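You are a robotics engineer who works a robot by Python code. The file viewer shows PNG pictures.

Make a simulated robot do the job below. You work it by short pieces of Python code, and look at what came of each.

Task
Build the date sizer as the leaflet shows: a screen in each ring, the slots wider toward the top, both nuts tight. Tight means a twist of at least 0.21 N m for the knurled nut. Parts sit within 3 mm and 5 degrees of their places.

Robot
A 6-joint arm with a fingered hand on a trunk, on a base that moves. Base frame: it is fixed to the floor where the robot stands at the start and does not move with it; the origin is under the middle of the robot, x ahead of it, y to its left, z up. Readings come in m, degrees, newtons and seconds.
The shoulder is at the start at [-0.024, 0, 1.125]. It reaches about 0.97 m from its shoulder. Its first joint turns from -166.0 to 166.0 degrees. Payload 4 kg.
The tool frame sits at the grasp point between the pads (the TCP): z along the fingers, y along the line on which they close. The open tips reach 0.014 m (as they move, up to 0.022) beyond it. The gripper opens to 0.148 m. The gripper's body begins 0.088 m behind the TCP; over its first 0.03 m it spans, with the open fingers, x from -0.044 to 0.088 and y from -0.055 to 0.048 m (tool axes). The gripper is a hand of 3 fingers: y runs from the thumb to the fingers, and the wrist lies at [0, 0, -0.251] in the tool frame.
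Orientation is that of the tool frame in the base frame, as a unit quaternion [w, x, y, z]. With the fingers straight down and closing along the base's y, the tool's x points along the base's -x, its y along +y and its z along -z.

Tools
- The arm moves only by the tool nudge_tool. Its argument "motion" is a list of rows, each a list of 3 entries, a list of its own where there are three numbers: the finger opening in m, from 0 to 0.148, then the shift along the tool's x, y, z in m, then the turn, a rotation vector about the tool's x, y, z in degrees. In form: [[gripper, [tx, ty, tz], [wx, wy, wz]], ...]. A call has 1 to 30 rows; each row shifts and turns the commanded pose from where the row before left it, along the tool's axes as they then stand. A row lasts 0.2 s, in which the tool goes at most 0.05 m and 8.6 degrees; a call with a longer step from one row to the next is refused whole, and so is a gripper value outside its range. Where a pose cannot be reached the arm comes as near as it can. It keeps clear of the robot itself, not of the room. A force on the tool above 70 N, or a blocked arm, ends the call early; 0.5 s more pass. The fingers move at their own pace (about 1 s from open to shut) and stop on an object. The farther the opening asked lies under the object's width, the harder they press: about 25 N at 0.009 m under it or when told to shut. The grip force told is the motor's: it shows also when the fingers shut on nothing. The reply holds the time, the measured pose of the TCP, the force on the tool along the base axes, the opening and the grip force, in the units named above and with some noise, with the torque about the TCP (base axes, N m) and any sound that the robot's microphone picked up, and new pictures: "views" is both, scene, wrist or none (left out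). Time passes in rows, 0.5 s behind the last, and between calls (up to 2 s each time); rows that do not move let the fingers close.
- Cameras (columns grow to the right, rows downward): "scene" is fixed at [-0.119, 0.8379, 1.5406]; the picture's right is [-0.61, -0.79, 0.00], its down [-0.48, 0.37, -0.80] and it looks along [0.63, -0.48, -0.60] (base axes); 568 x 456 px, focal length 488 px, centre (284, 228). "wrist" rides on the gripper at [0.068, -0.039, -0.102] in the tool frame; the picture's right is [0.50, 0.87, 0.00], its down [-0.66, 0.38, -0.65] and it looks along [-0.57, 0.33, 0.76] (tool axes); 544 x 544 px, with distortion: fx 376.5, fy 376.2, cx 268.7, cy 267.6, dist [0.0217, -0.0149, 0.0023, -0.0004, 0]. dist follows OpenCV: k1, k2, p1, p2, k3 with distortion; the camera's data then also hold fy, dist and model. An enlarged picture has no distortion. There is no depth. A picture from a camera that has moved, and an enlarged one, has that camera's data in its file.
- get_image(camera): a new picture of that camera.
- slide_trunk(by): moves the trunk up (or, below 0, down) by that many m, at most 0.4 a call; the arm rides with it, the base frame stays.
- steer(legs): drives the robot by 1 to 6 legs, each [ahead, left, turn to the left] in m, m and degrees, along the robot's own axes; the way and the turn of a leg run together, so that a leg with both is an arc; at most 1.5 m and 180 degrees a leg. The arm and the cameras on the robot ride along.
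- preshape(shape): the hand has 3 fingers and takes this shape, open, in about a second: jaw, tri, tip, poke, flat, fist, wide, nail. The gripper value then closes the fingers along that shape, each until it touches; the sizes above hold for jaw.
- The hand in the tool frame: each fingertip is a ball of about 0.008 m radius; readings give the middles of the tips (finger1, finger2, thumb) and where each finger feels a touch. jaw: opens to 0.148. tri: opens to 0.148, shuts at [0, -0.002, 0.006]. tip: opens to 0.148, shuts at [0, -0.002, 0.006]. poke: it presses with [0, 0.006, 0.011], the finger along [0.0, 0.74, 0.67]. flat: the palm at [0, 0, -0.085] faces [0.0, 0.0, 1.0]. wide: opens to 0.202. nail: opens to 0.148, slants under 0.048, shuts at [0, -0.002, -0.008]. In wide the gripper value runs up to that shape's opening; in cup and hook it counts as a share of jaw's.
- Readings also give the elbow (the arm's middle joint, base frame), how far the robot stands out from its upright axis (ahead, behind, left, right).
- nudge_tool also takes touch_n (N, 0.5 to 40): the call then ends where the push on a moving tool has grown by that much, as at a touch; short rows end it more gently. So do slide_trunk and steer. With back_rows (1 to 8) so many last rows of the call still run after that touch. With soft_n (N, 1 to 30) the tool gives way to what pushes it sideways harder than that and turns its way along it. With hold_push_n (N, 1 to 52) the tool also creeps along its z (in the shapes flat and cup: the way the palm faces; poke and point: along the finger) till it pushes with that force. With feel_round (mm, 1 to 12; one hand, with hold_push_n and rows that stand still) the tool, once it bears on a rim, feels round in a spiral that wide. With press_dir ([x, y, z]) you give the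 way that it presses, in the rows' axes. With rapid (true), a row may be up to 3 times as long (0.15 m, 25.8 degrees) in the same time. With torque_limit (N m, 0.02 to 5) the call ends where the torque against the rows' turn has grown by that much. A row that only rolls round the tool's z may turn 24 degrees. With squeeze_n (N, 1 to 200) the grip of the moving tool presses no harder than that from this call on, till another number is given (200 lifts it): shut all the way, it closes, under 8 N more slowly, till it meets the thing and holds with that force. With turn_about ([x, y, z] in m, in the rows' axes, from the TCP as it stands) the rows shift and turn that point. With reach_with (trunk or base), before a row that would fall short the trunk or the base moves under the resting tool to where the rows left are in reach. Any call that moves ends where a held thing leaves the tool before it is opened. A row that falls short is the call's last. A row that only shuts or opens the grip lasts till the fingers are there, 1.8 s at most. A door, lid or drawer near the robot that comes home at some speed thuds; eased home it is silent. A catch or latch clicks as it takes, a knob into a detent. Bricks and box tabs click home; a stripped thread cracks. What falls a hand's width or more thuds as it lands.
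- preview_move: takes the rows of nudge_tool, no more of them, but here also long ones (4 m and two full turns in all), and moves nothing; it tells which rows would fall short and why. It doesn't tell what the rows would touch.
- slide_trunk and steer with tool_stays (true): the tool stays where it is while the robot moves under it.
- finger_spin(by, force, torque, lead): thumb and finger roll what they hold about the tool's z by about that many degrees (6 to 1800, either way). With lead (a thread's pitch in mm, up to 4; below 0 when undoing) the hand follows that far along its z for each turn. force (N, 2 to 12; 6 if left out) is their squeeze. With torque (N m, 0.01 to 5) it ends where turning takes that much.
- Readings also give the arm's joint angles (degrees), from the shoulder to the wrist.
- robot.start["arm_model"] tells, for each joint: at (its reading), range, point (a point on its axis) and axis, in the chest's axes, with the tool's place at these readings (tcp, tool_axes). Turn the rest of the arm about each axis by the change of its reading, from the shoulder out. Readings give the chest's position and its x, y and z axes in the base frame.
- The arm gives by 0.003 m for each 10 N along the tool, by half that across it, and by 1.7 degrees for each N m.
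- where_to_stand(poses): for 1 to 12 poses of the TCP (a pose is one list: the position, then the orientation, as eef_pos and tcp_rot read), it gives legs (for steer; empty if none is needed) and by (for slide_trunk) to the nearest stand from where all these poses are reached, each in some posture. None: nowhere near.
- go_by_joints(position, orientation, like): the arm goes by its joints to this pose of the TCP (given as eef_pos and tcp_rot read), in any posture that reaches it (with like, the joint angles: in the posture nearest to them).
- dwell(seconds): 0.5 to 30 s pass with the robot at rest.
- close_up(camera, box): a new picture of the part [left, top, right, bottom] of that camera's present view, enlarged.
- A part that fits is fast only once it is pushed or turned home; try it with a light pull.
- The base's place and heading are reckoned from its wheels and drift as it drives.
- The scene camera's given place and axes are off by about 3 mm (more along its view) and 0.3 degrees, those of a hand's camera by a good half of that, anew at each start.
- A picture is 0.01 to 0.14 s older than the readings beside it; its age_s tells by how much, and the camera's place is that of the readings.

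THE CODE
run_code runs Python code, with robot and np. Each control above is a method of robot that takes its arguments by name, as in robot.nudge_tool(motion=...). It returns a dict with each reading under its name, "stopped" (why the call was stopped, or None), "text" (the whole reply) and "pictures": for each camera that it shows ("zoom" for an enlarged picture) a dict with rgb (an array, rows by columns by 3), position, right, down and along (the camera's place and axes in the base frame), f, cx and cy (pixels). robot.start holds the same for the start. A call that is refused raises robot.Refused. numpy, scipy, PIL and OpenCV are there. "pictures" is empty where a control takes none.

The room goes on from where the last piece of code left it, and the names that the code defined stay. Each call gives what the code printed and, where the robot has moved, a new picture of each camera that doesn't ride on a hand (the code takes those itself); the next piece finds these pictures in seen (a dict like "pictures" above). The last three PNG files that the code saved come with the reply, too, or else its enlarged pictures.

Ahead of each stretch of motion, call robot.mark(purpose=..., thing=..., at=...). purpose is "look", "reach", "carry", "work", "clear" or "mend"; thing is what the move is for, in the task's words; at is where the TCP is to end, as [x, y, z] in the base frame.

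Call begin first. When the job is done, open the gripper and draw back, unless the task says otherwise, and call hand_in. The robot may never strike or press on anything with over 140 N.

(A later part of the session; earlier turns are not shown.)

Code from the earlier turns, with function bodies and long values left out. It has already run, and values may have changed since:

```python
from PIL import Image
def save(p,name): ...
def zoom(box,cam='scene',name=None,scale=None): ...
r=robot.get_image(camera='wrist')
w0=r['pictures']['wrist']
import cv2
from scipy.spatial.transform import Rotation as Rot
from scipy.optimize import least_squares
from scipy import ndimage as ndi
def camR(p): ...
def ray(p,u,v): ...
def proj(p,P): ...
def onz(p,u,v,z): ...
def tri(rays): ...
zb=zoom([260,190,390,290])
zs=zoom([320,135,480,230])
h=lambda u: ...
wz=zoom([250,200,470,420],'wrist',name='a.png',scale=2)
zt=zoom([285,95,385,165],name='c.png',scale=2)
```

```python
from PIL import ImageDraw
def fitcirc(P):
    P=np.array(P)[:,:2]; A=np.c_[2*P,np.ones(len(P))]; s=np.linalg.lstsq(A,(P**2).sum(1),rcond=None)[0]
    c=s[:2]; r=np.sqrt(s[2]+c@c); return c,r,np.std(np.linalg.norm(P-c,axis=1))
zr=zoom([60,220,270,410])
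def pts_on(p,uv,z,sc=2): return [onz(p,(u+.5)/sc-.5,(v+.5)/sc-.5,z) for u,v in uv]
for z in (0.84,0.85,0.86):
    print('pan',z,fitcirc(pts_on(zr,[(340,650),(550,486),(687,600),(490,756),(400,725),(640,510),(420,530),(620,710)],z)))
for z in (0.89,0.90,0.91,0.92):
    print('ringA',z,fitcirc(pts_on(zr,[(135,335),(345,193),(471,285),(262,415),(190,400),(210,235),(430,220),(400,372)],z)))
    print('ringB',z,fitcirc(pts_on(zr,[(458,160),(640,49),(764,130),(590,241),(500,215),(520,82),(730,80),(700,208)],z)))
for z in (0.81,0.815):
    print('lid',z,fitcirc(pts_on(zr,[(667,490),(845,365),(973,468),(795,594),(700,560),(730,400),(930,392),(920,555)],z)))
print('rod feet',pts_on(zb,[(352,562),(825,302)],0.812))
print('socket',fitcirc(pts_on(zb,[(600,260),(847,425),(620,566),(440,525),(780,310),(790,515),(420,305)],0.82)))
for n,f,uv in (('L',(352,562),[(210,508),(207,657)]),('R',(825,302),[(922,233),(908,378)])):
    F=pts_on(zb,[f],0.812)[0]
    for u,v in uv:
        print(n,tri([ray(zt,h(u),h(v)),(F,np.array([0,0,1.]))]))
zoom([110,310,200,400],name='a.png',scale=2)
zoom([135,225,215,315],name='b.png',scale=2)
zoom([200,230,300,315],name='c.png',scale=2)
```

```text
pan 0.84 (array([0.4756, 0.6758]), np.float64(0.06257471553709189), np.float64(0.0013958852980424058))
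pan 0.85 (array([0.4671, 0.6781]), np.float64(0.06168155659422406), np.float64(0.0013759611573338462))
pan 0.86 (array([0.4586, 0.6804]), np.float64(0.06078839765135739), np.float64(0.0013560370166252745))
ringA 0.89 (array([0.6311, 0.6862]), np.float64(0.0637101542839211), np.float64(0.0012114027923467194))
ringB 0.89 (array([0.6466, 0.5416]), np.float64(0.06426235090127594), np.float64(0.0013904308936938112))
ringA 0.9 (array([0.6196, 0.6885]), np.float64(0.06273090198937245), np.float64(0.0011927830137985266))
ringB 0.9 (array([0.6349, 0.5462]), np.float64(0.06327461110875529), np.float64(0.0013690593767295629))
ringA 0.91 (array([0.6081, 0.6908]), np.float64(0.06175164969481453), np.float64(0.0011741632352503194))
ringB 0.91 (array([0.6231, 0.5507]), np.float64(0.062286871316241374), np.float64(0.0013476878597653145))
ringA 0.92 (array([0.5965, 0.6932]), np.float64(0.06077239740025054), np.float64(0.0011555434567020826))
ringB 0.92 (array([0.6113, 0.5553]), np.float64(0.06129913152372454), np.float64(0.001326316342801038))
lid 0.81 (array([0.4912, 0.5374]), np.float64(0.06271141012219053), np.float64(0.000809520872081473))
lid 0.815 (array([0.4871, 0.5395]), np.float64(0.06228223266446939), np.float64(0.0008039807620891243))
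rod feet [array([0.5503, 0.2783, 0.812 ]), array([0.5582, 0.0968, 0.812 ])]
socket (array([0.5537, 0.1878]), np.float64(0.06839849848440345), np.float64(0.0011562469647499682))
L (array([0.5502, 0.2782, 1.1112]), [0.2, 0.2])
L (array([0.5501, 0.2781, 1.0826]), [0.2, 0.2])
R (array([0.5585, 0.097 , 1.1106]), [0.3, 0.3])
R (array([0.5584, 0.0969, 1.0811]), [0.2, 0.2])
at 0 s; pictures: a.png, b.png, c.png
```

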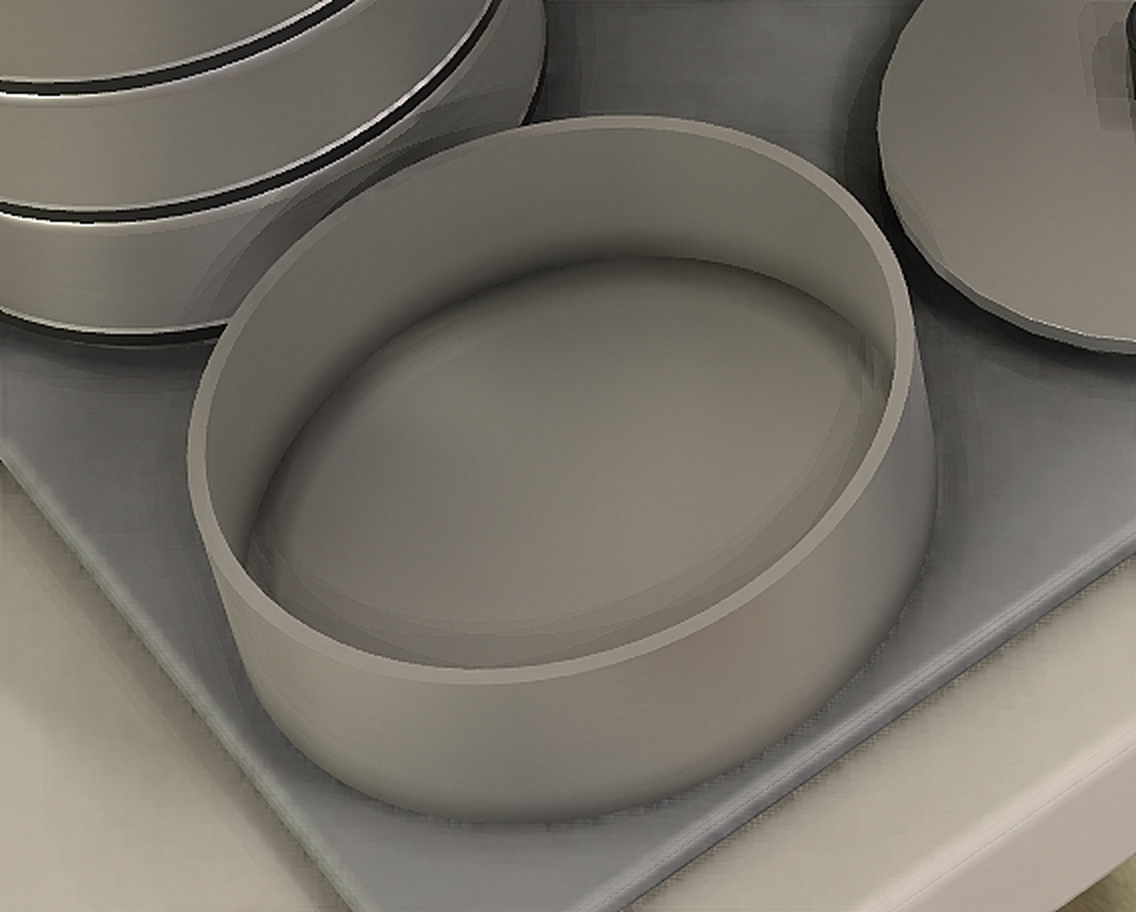

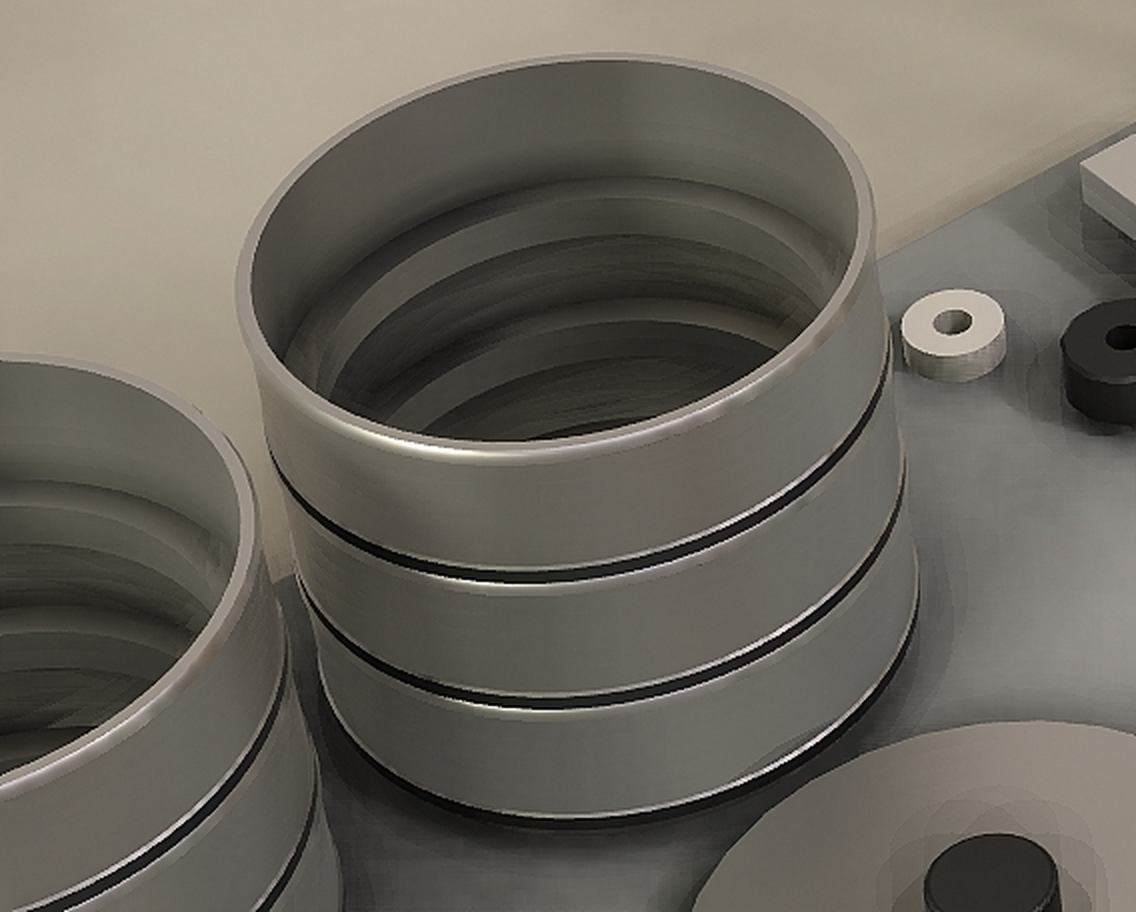

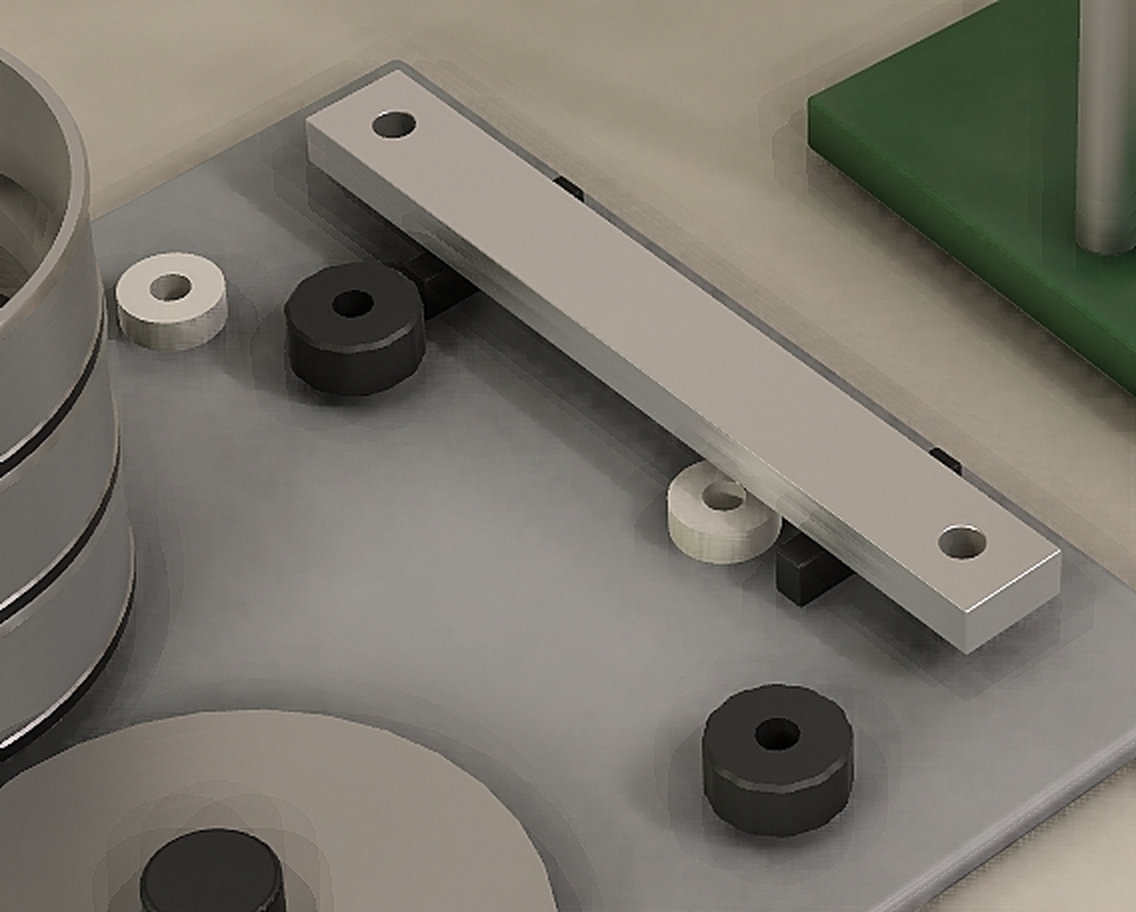

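```python
def Rdown(yaw):  # yaw deg about world z from the start orientation
    return Rot.from_euler('z',yaw,degrees=True).as_matrix()@np.diag([-1.,1,-1])
def quat(R):
    q=Rot.from_matrix(R).as_quat(); return [float(q[3]),float(q[0]),float(q[1]),float(q[2])]
def pose(p,yaw): return [float(x) for x in p]+quat(Rdown(yaw))
S0=robot.get_image(camera='scene')['pictures']['scene']
print('table edge',onz(S0,523,168,0.80),onz(S0,105,450,0.80),onz(S0,0,260,0.80), onz(S0,402,120,0.8))
print('screens',pts_on(zs,[(690,220),(938,347)],0.831))
P=dict(ringA=(0.61,0.69,0.83),ringB=(0.62,0.55,0.83),pan=(0.47,0.68,0.83),base=(0.555,0.188,0.84),top=(0.555,0.188,1.2),red=(0.70,-0.30,0.82),orange=(0.565,-0.30,0.82),white=(0.70,-0.165,0.82),nut=(0.55,0.28,1.18))
for names in (list(P),['ringA','base','top'],['ringB','base','top'],['red','base','top'],['white','ringB','base','top'],['ringA','white','base'],['ringA','red']):
    try:
        r=robot.where_to_stand(poses=[pose(P[n],-30) for n in names]); print(names,r['text'])
    except Exception as e: print(names,e)
zoom([440,0,568,160],name='a.png',scale=2)
zoom([400,280,568,456],name='b.png',scale=2)
```

```text
table edge [ 0.4605 -0.5107  0.8   ] [0.3709 0.8173 0.8   ] [0.9618 0.8395 0.8   ] [ 0.911  -0.4794  0.8   ]
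screens [array([ 0.6973, -0.3011,  0.831 ]), array([ 0.5638, -0.2961,  0.831 ])]
['ringA', 'ringB', 'pan', 'base', 'top', 'red', 'orange', 'white', 'nut'] legs: None
by: None
['ringA', 'base', 'top'] legs: [[0.075, 0.375, 0.0]]
by: 0.0
['ringB', 'base', 'top'] legs: [[0.075, 0.3, 0.0]]
by: 0.0
['red', 'base', 'top'] legs: [[0.15, -0.075, 0.0]]
by: 0.0
['white', 'ringB', 'base', 'top'] legs: None
by: None
['ringA', 'white', 'base'] legs: None
by: None
['ringA', 'red'] legs: None
by: None
at 0 s; pictures: scene, a.png, b.png
```

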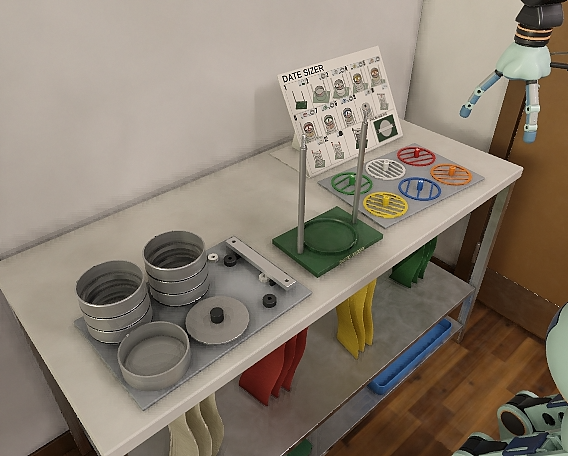

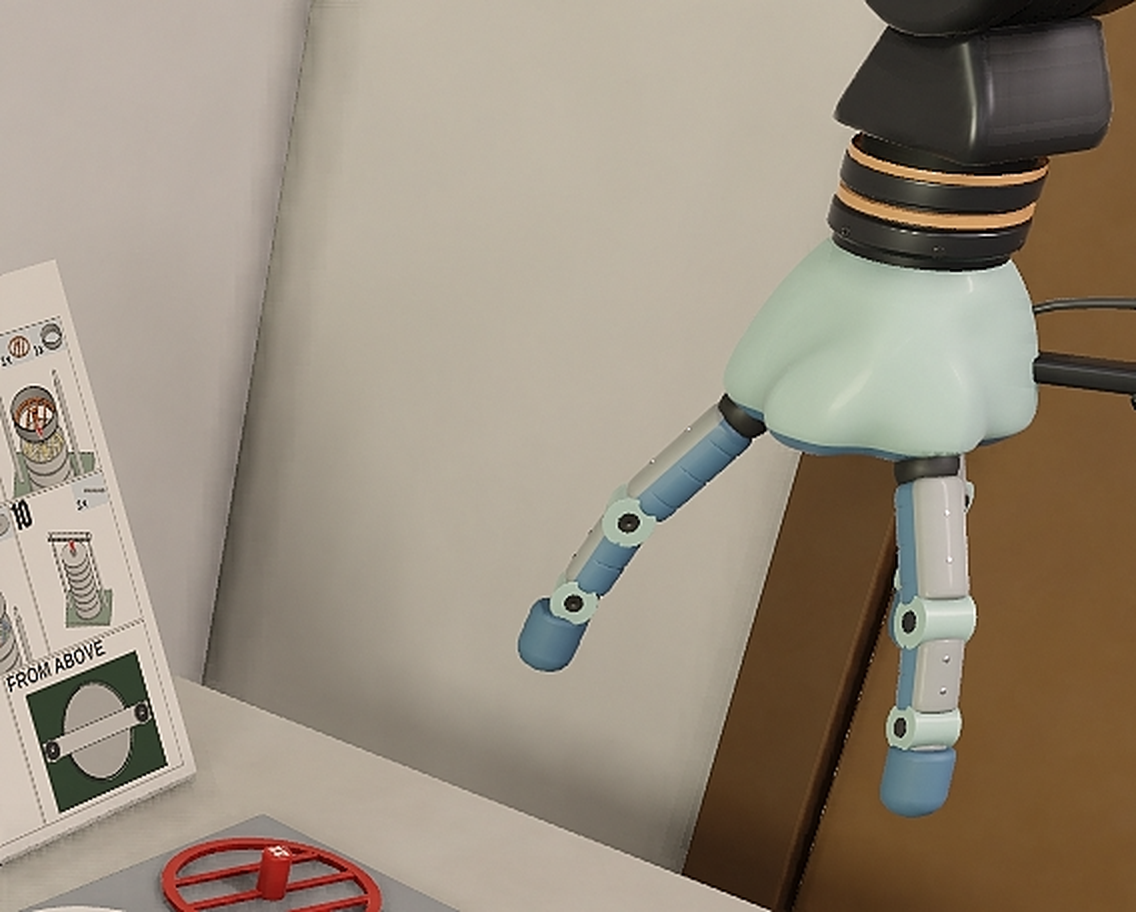

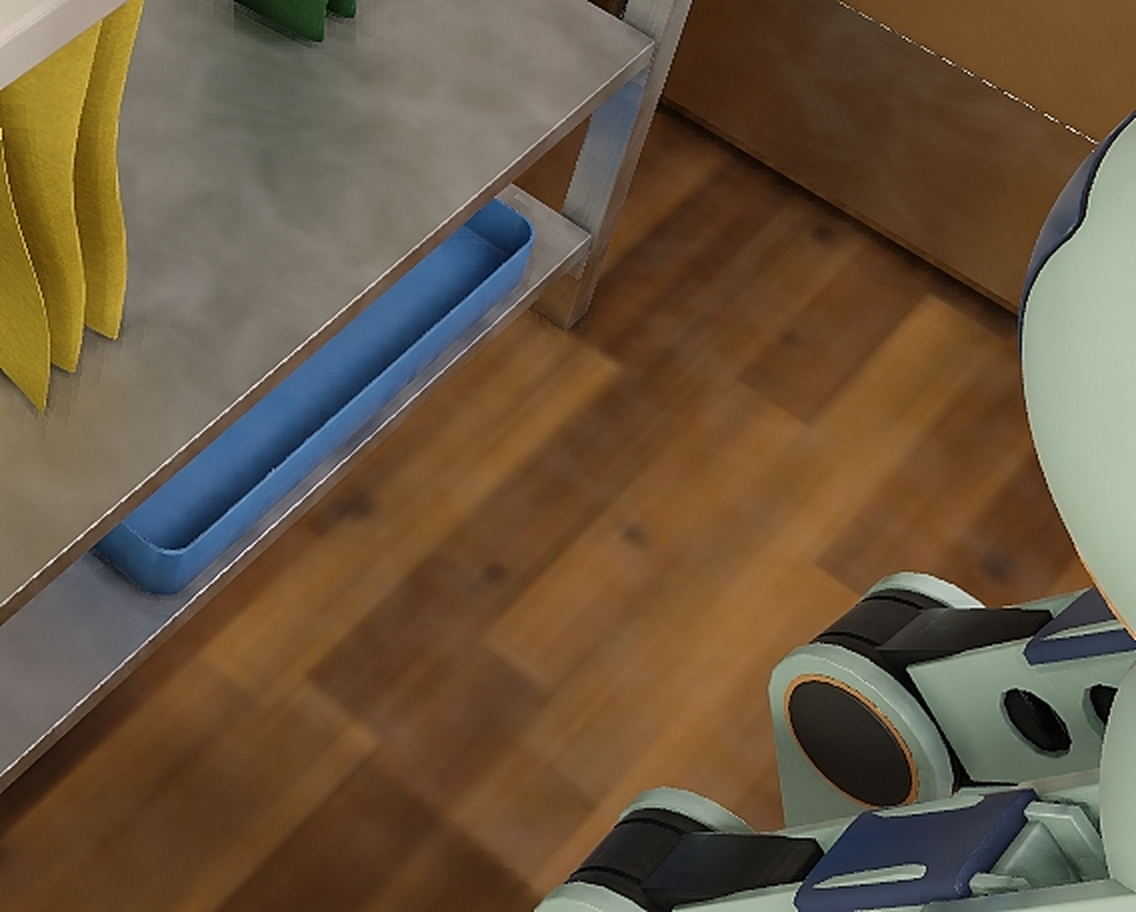

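```python
def Rq(q): return Rot.from_quat([q[1],q[2],q[3],q[0]]).as_matrix()
cur=robot.start
p0=np.array(cur['eef_pos']);R0=Rq(cur['tcp_rot'])
def prev(pts,p=p0,R=R0,g=0.148):
    rows=[]
    for q,Rn in pts:
        rows.append([g,list(map(float,R.T@(np.array(q)-p))),list(map(float,Rot.from_matrix(R.T@Rn).as_rotvec(degrees=True)))]); p=np.array(q);R=Rn
    return robot.preview_move(motion=rows)['text']
for d in (0.62,0.66,0.68,0.70,0.72,0.75):
    print(d,prev([((d-0.024,0,0.83),Rdown(-30))]))
for z in (0.0,0.1,0.2,0.3,0.4,0.5):
    print(z,onz(S0,472,436,z),onz(S0,500,410,z))
for z in (0.6,0.7,0.8,0.9,1.0): print('body',z,onz(S0,546,340,z))
for names in (['white','ringB'],['yellow','ringB'],['white','base'],['orange','pan'],['red','white','orange','base']):
    P['yellow']=(0.566,-0.027,0.82)
    print(names,robot.where_to_stand(poses=[pose(P[n],-30) for n in names])['text'])
for x in (0.75,0.8,0.85,0.9,1.0):
    print(x,robot.where_to_stand(poses=[pose((x,0.2,0.83),-30)])['text'])
```

```text
0.62 every row is in reach
fingertips at the last pose, as now bent (base frame): [[0.555, 0.071, 0.823], [0.678, 0.0, 0.823], [0.555, -0.071, 0.824]]
0.66 every row is in reach
fingertips at the last pose, as now bent (base frame): [[0.595, 0.071, 0.823], [0.718, 0.0, 0.823], [0.595, -0.071, 0.824]]
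0.68 every row is in reach
fingertips at the last pose, as now bent (base frame): [[0.615, 0.071, 0.823], [0.738, 0.0, 0.823], [0.615, -0.071, 0.824]]
0.7 every row is in reach
fingertips at the last pose, as now bent (base frame): [[0.635, 0.071, 0.823], [0.758, 0.0, 0.823], [0.635, -0.071, 0.824]]
0.72 every row is in reach
fingertips at the last pose, as now bent (base frame): [[0.655, 0.071, 0.823], [0.778, 0.0, 0.823], [0.655, -0.071, 0.824]]
0.75 would fall short: row 1 (row 1: the arm is stretched; short by 0.034 m and 2.0 degrees; no clear posture reaches the last pose from here; it does with the base 0.1 m ahead and 0.0 to the left; it does with the tool turned by [8.0, -29.0, 0.0] degrees about the base axes; with reach_with the robot looks for a place from which the rows are in reach)
fingertips at the last pose, as now bent (base frame): [[0.685, 0.071, 0.823], [0.808, 0.0, 0.823], [0.685, -0.071, 0.824]]
0.0 [ 0.2003 -0.1992  0.    ] [ 0.1994 -0.3595  0.    ]
0.1 [ 0.1796 -0.1319  0.1   ] [ 0.1787 -0.2818  0.1   ]
0.2 [ 0.1589 -0.0645  0.2   ] [ 0.1581 -0.2041  0.2   ]
0.3 [0.1382 0.0028 0.3   ] [ 0.1374 -0.1264  0.3   ]
0.4 [0.1174 0.0701 0.4   ] [ 0.1167 -0.0486  0.4   ]
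0.5 [0.0967 0.1374 0.5   ] [0.0961 0.0291 0.5   ]
body 0.6 [ 0.1173 -0.1522  0.6   ]
body 0.7 [ 0.0922 -0.0469  0.7   ]
body 0.8 [0.0671 0.0584 0.8   ]
body 0.9 [0.042  0.1636 0.9   ]
body 1.0 [0.0168 0.2689 1.    ]
['white', 'ringB'] legs: None
by: None
['yellow', 'ringB'] legs: [[0.075, 0.225, 0.0]]
by: 0.0
['white', 'base'] legs: [[0.15, -0.075, 0.0]]
by: 0.0
['orange', 'pan'] legs: [[0.075, 0.15, 0.0]]
by: 0.0
['red', 'white', 'orange', 'base'] legs: [[0.15, -0.15, 0.0]]
by: 0.0
0.75 legs: [[0.15, 0.0, 0.0]]
by: 0.0
0.8 legs: [[0.15, 0.0, 0.0], [0.0, 0.0, -60.0]]
by: 0.0
0.85 legs: None
by: None
0.9 legs: None
by: None
1.0 legs: None
by: None
at 0 s; pictures: scene
```

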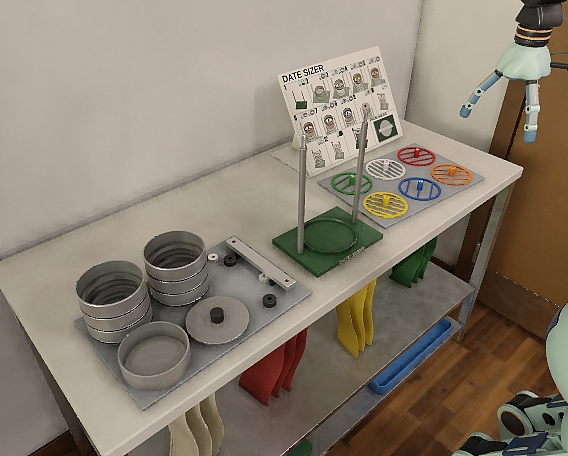

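```python
def circ(c,r,a0=0,a1=360,n=120,ax=None):
    t=np.radians(np.linspace(a0,a1,n,endpoint=(a1-a0)%360!=0))
    X=np.stack([r*np.cos(t),r*np.sin(t),0*t],1)
    if ax is not None: X=X@ax.T
    return X+np.array(c,float)
def overlay(p,curves=(),pts=(),name='a.png',scale=2,uvs=(),ret=False):
    im=Image.fromarray(np.asarray(p['rgb']).astype(np.uint8)); im=im.resize((int(im.width*scale),int(im.height*scale)),Image.BICUBIC)
    d=ImageDraw.Draw(im); cols=['red','lime','cyan','yellow','magenta','orange','blue']
    for i,C in enumerate(curves):
        for u,v in (proj(p,C)+.5)*scale-.5: d.ellipse([u-.7,v-.7,u+.7,v+.7],fill=cols[i%7])
    for i,X in enumerate(pts):
        u,v=(proj(p,X)[0]+.5)*scale-.5; d.line([u-6,v,u+6,v],fill='red'); d.line([u,v-6,u,v+6],fill='red')
    for U in uvs:
        for u,v in (np.array(U)+.5)*scale-.5: d.ellipse([u-1,v-1,u+1,v+1],fill='white')
    if ret: return im
    im.save(name)
def edges(p,X,w=5,pol=0,thr=2.0,sig=0.8,chan=None):
    """X: ordered 3D curve; returns indices, edge pixels, normals"""
    img=np.asarray(p['rgb']).astype(float)
    if chan is not None: img=chan(img)[...,None]
    img=ndi.gaussian_filter(img,(sig,sig,0))
    U=proj(p,X); T=np.gradient(U,axis=0); T/=np.linalg.norm(T,axis=1)[:,None]+1e-12; N=np.c_[T[:,1],-T[:,0]]
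    cen=U.mean(0); 
    if np.mean(((U-cen)*N).sum(1))<0: N=-N
    s=np.arange(-w-1,w+1.01,0.25); H,W=img.shape[:2]; out=[]
    for i in range(len(U)):
        Q=U[i]+s[:,None]*N[i]
        if Q.min()<2 or Q[:,0].max()>W-3 or Q[:,1].max()>H-3: continue
        prof=np.stack([np.mean([ndi.map_coordinates(img[...,c],[(Q+k*T[i])[:,1],(Q+k*T[i])[:,0]],order=1) for k in(-1,0,1)],0) for c in range(img.shape[2])],1)
        g=(prof[4:]-prof[:-4]); ss=s[2:-2]
        m=np.sqrt((g**2).mean(1)) if pol==0 else pol*g.mean(1)
        j=np.argmax(m)
        if j<2 or j>len(m)-3 or m[j]<thr: continue
        a,b,c=m[j-2],m[j],m[j+2]; dj=0.5*(a-c)/(a-2*b+c-1e-9)
        out.append((i,U[i]+(ss[j]+0.5*dj)*N[i],N[i]))
    if not out: return np.zeros(0,int),np.zeros((0,2)),np.zeros((0,2))
    return np.array([o[0] for o in out]),np.array([o[1] for o in out]),np.array([o[2] for o in out])
def fit(model,x0,ws=(6,3,2),verbose=True,prior=None,**kw):
    """model(x)-> list of (pic,curve,pol)"""
    x=np.array(x0,float)
    for w in ws:
        E=[edges(p,X,w,pol,**kw) for p,X,pol in model(x)]
        def res(x):
            r=[((proj(p,X[e[0]])-e[1])*e[2]).sum(1) for (p,X,pol),e in zip(model(x),E) if len(e[0])]
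            if prior is not None: r.append(prior(x))
            return np.concatenate(r)
        s=least_squares(res,x,loss='cauchy',f_scale=max(0.4,w/6),x_scale=1e-3); x=s.x
    r=res(x)
    if verbose: print('fit',x,'n',len(r),'inl',int((abs(r)<0.7).sum()),'med',round(float(np.median(abs(r))),2))
    return x,E
def zoom_at(X,half,cam='scene',ref=None):
    ref=ref or (S0 if cam=='scene' else robot.get_image(camera='wrist')['pictures']['wrist'])
    u,v=proj(ref,X)[0]; H,W=ref['rgb'].shape[:2]; hw=half*W/H
    u=min(max(u,hw),W-hw); v=min(max(v,half),H-half)
    return zoom([round(u-hw),round(v-half),round(u+hw),round(v+half)],cam)
zp=zoom_at((0.47,0.678,0.83),42); zA=zoom_at((0.615,0.69,0.86),48); zB=zoom_at((0.63,0.548,0.86),46)
ZT=0.804
x,E=fit(lambda x:[(zp,circ((x[0],x[1],x[2]),x[3]),-1),(zp,circ((x[0],x[1],x[2]),x[4]),1),(zp,circ((x[0],x[1],ZT),x[3],110,230),0)],[0.4695,0.6775,0.847,0.0622,0.059],ws=(8,4,2))
pan0=x
overlay(zp,[circ(x[:3],x[3]),circ(x[:3],x[4]),circ((x[0],x[1],ZT),x[3])],name='a.png')
xB,E=fit(lambda x:[(zB,circ((x[0],x[1],0.906),x[2],-100,60),0),(zB,circ((x[0],x[1],0.906),x[3]),1)],[0.628,0.549,0.0625,0.059],ws=(6,3,2))
overlay(zB,[circ((xB[0],xB[1],0.906),xB[2]),circ((xB[0],xB[1],0.906),xB[3])]+[circ((xB[0],xB[1],z),xB[2],80,240) for z in (0.874,0.842,0.81,0.804)],name='b.png')
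xA,E=fit(lambda x:[(zA,circ((x[0],x[1],0.906),x[2],-100,60),0),(zA,circ((x[0],x[1],0.906),x[3]),1)],[0.6127,0.690,0.0625,0.059],ws=(6,3,2))
overlay(zA,[circ((xA[0],xA[1],0.906),xA[2]),circ((xA[0],xA[1],0.906),xA[3])]+[circ((xA[0],xA[1],z),xA[2],80,240) for z in (0.874,0.842,0.81,0.804)],name='c.png')
```

```text
fit [0.4736 0.6783 0.8432 0.0627 0.0596] n 293 inl 264 med 0.16
fit [0.629  0.5488 0.0603 0.0603] n 240 inl 240 med 0.09
fit [0.6147 0.6898 0.0603 0.0603] n 240 inl 240 med 0.1
at 0 s; pictures: a.png, b.png, c.png
```

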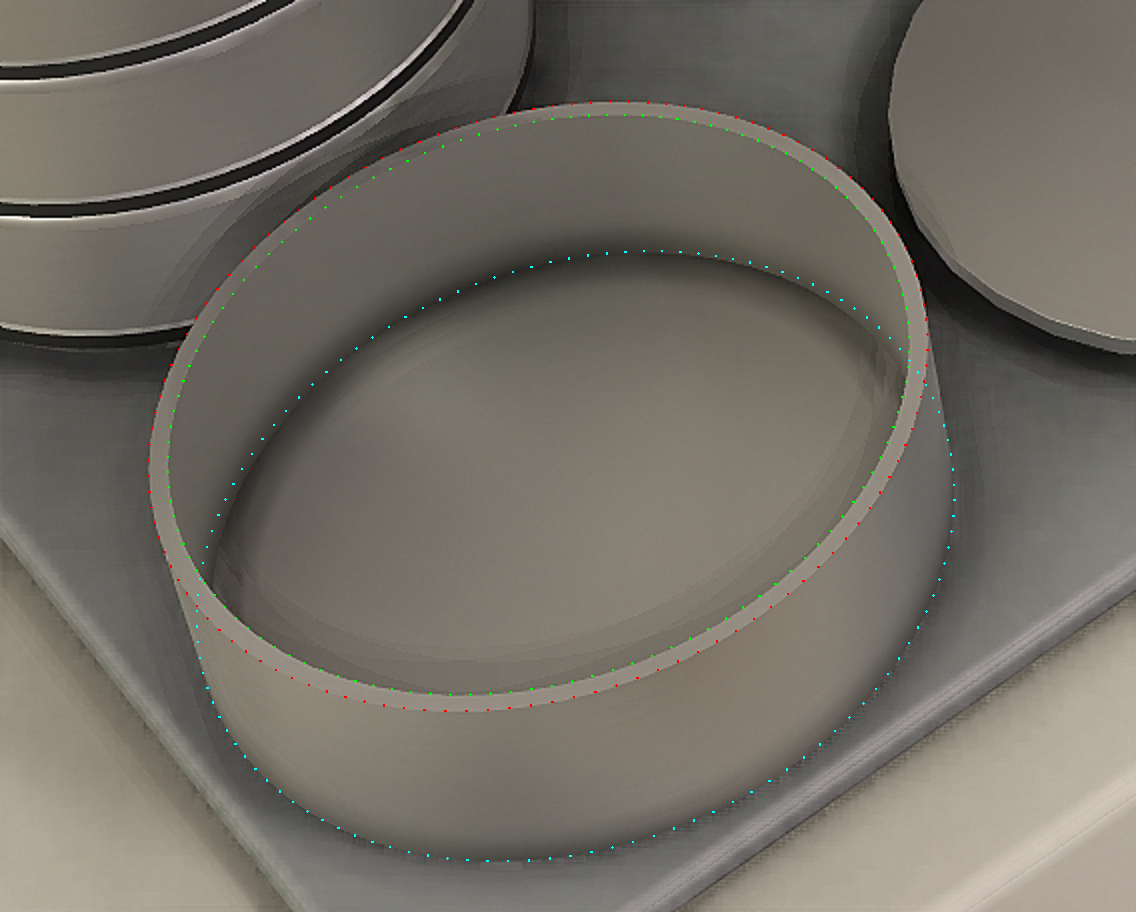

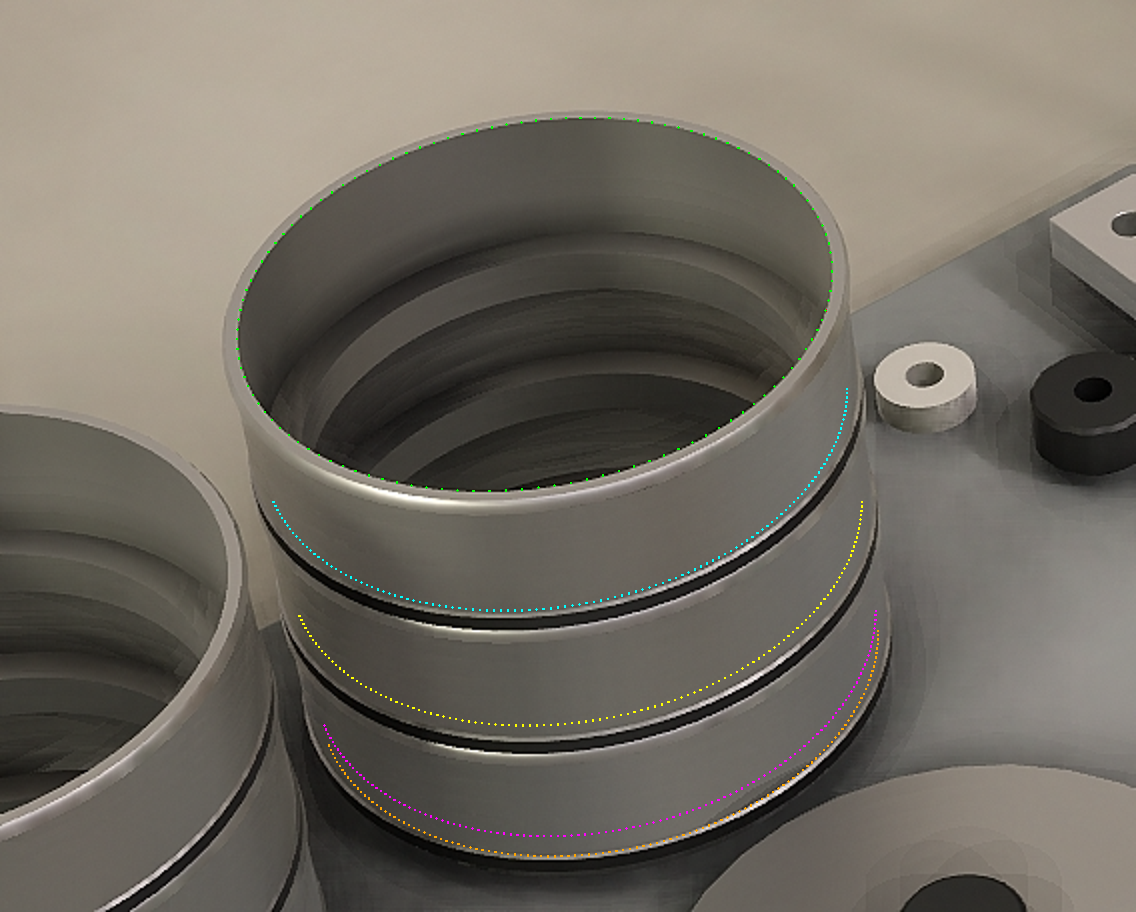

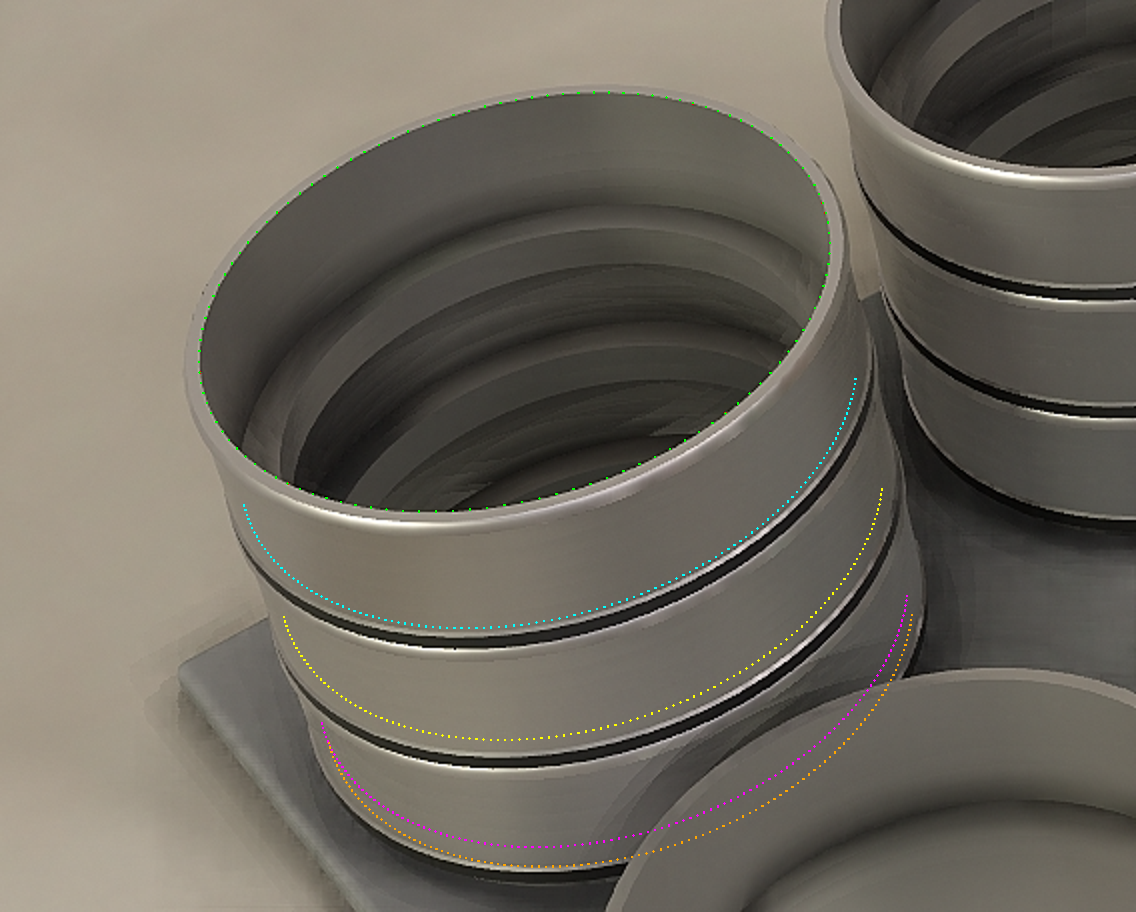

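```python
scr0=dict(white=(0.6972,-0.1663),yellow=(0.5666,-0.0268),orange=(0.5638,-0.2961),red=(0.6973,-0.3011),green=(0.6988,-0.0308),blue=(0.5648,-0.1627))
ZS={};WS={};ims=[];ims2=[]
for n,c in scr0.items():
    ZS[n]=zoom_at((*c,0.815),24)
    ims.append(overlay(ZS[n],[circ((*c,0.808),0.057),circ((*c,0.808),0.051),circ((*c,0.831),0.0075,n=24)],scale=1,ret=True))
    if n not in('red','orange'):
        WS[n]=zoom_at((*c,0.815),60,'wrist',w0)
        ims2.append(overlay(WS[n],[circ((*c,0.808),0.057),circ((*c,0.808),0.051),circ((*c,0.831),0.0075,n=24)],scale=1,ret=True))
def montage(ims,nc,name):
    w=max(i.width for i in ims);hh=max(i.height for i in ims);nr=-(-len(ims)//nc)
    M=Image.new('RGB',(w*nc,hh*nr))
    for k,i in enumerate(ims): M.paste(i,((k%nc)*w,(k//nc)*hh))
    M.save(name)
montage(ims,2,'a.png');montage(ims2,2,'b.png')
zk=zoom_at((0.554,0.188,0.815),32); wk=zoom_at((0.554,0.188,0.815),65,'wrist',w0)
c=(0.5537,0.1878,0.82)
montage([overlay(p,[circ(c,0.0684),circ(c,0.0655)],scale=1.5,ret=True) for p in (zk,wk)],2,'c.png')
```

```text
at 0 s; pictures: a.png, b.png, c.png
```

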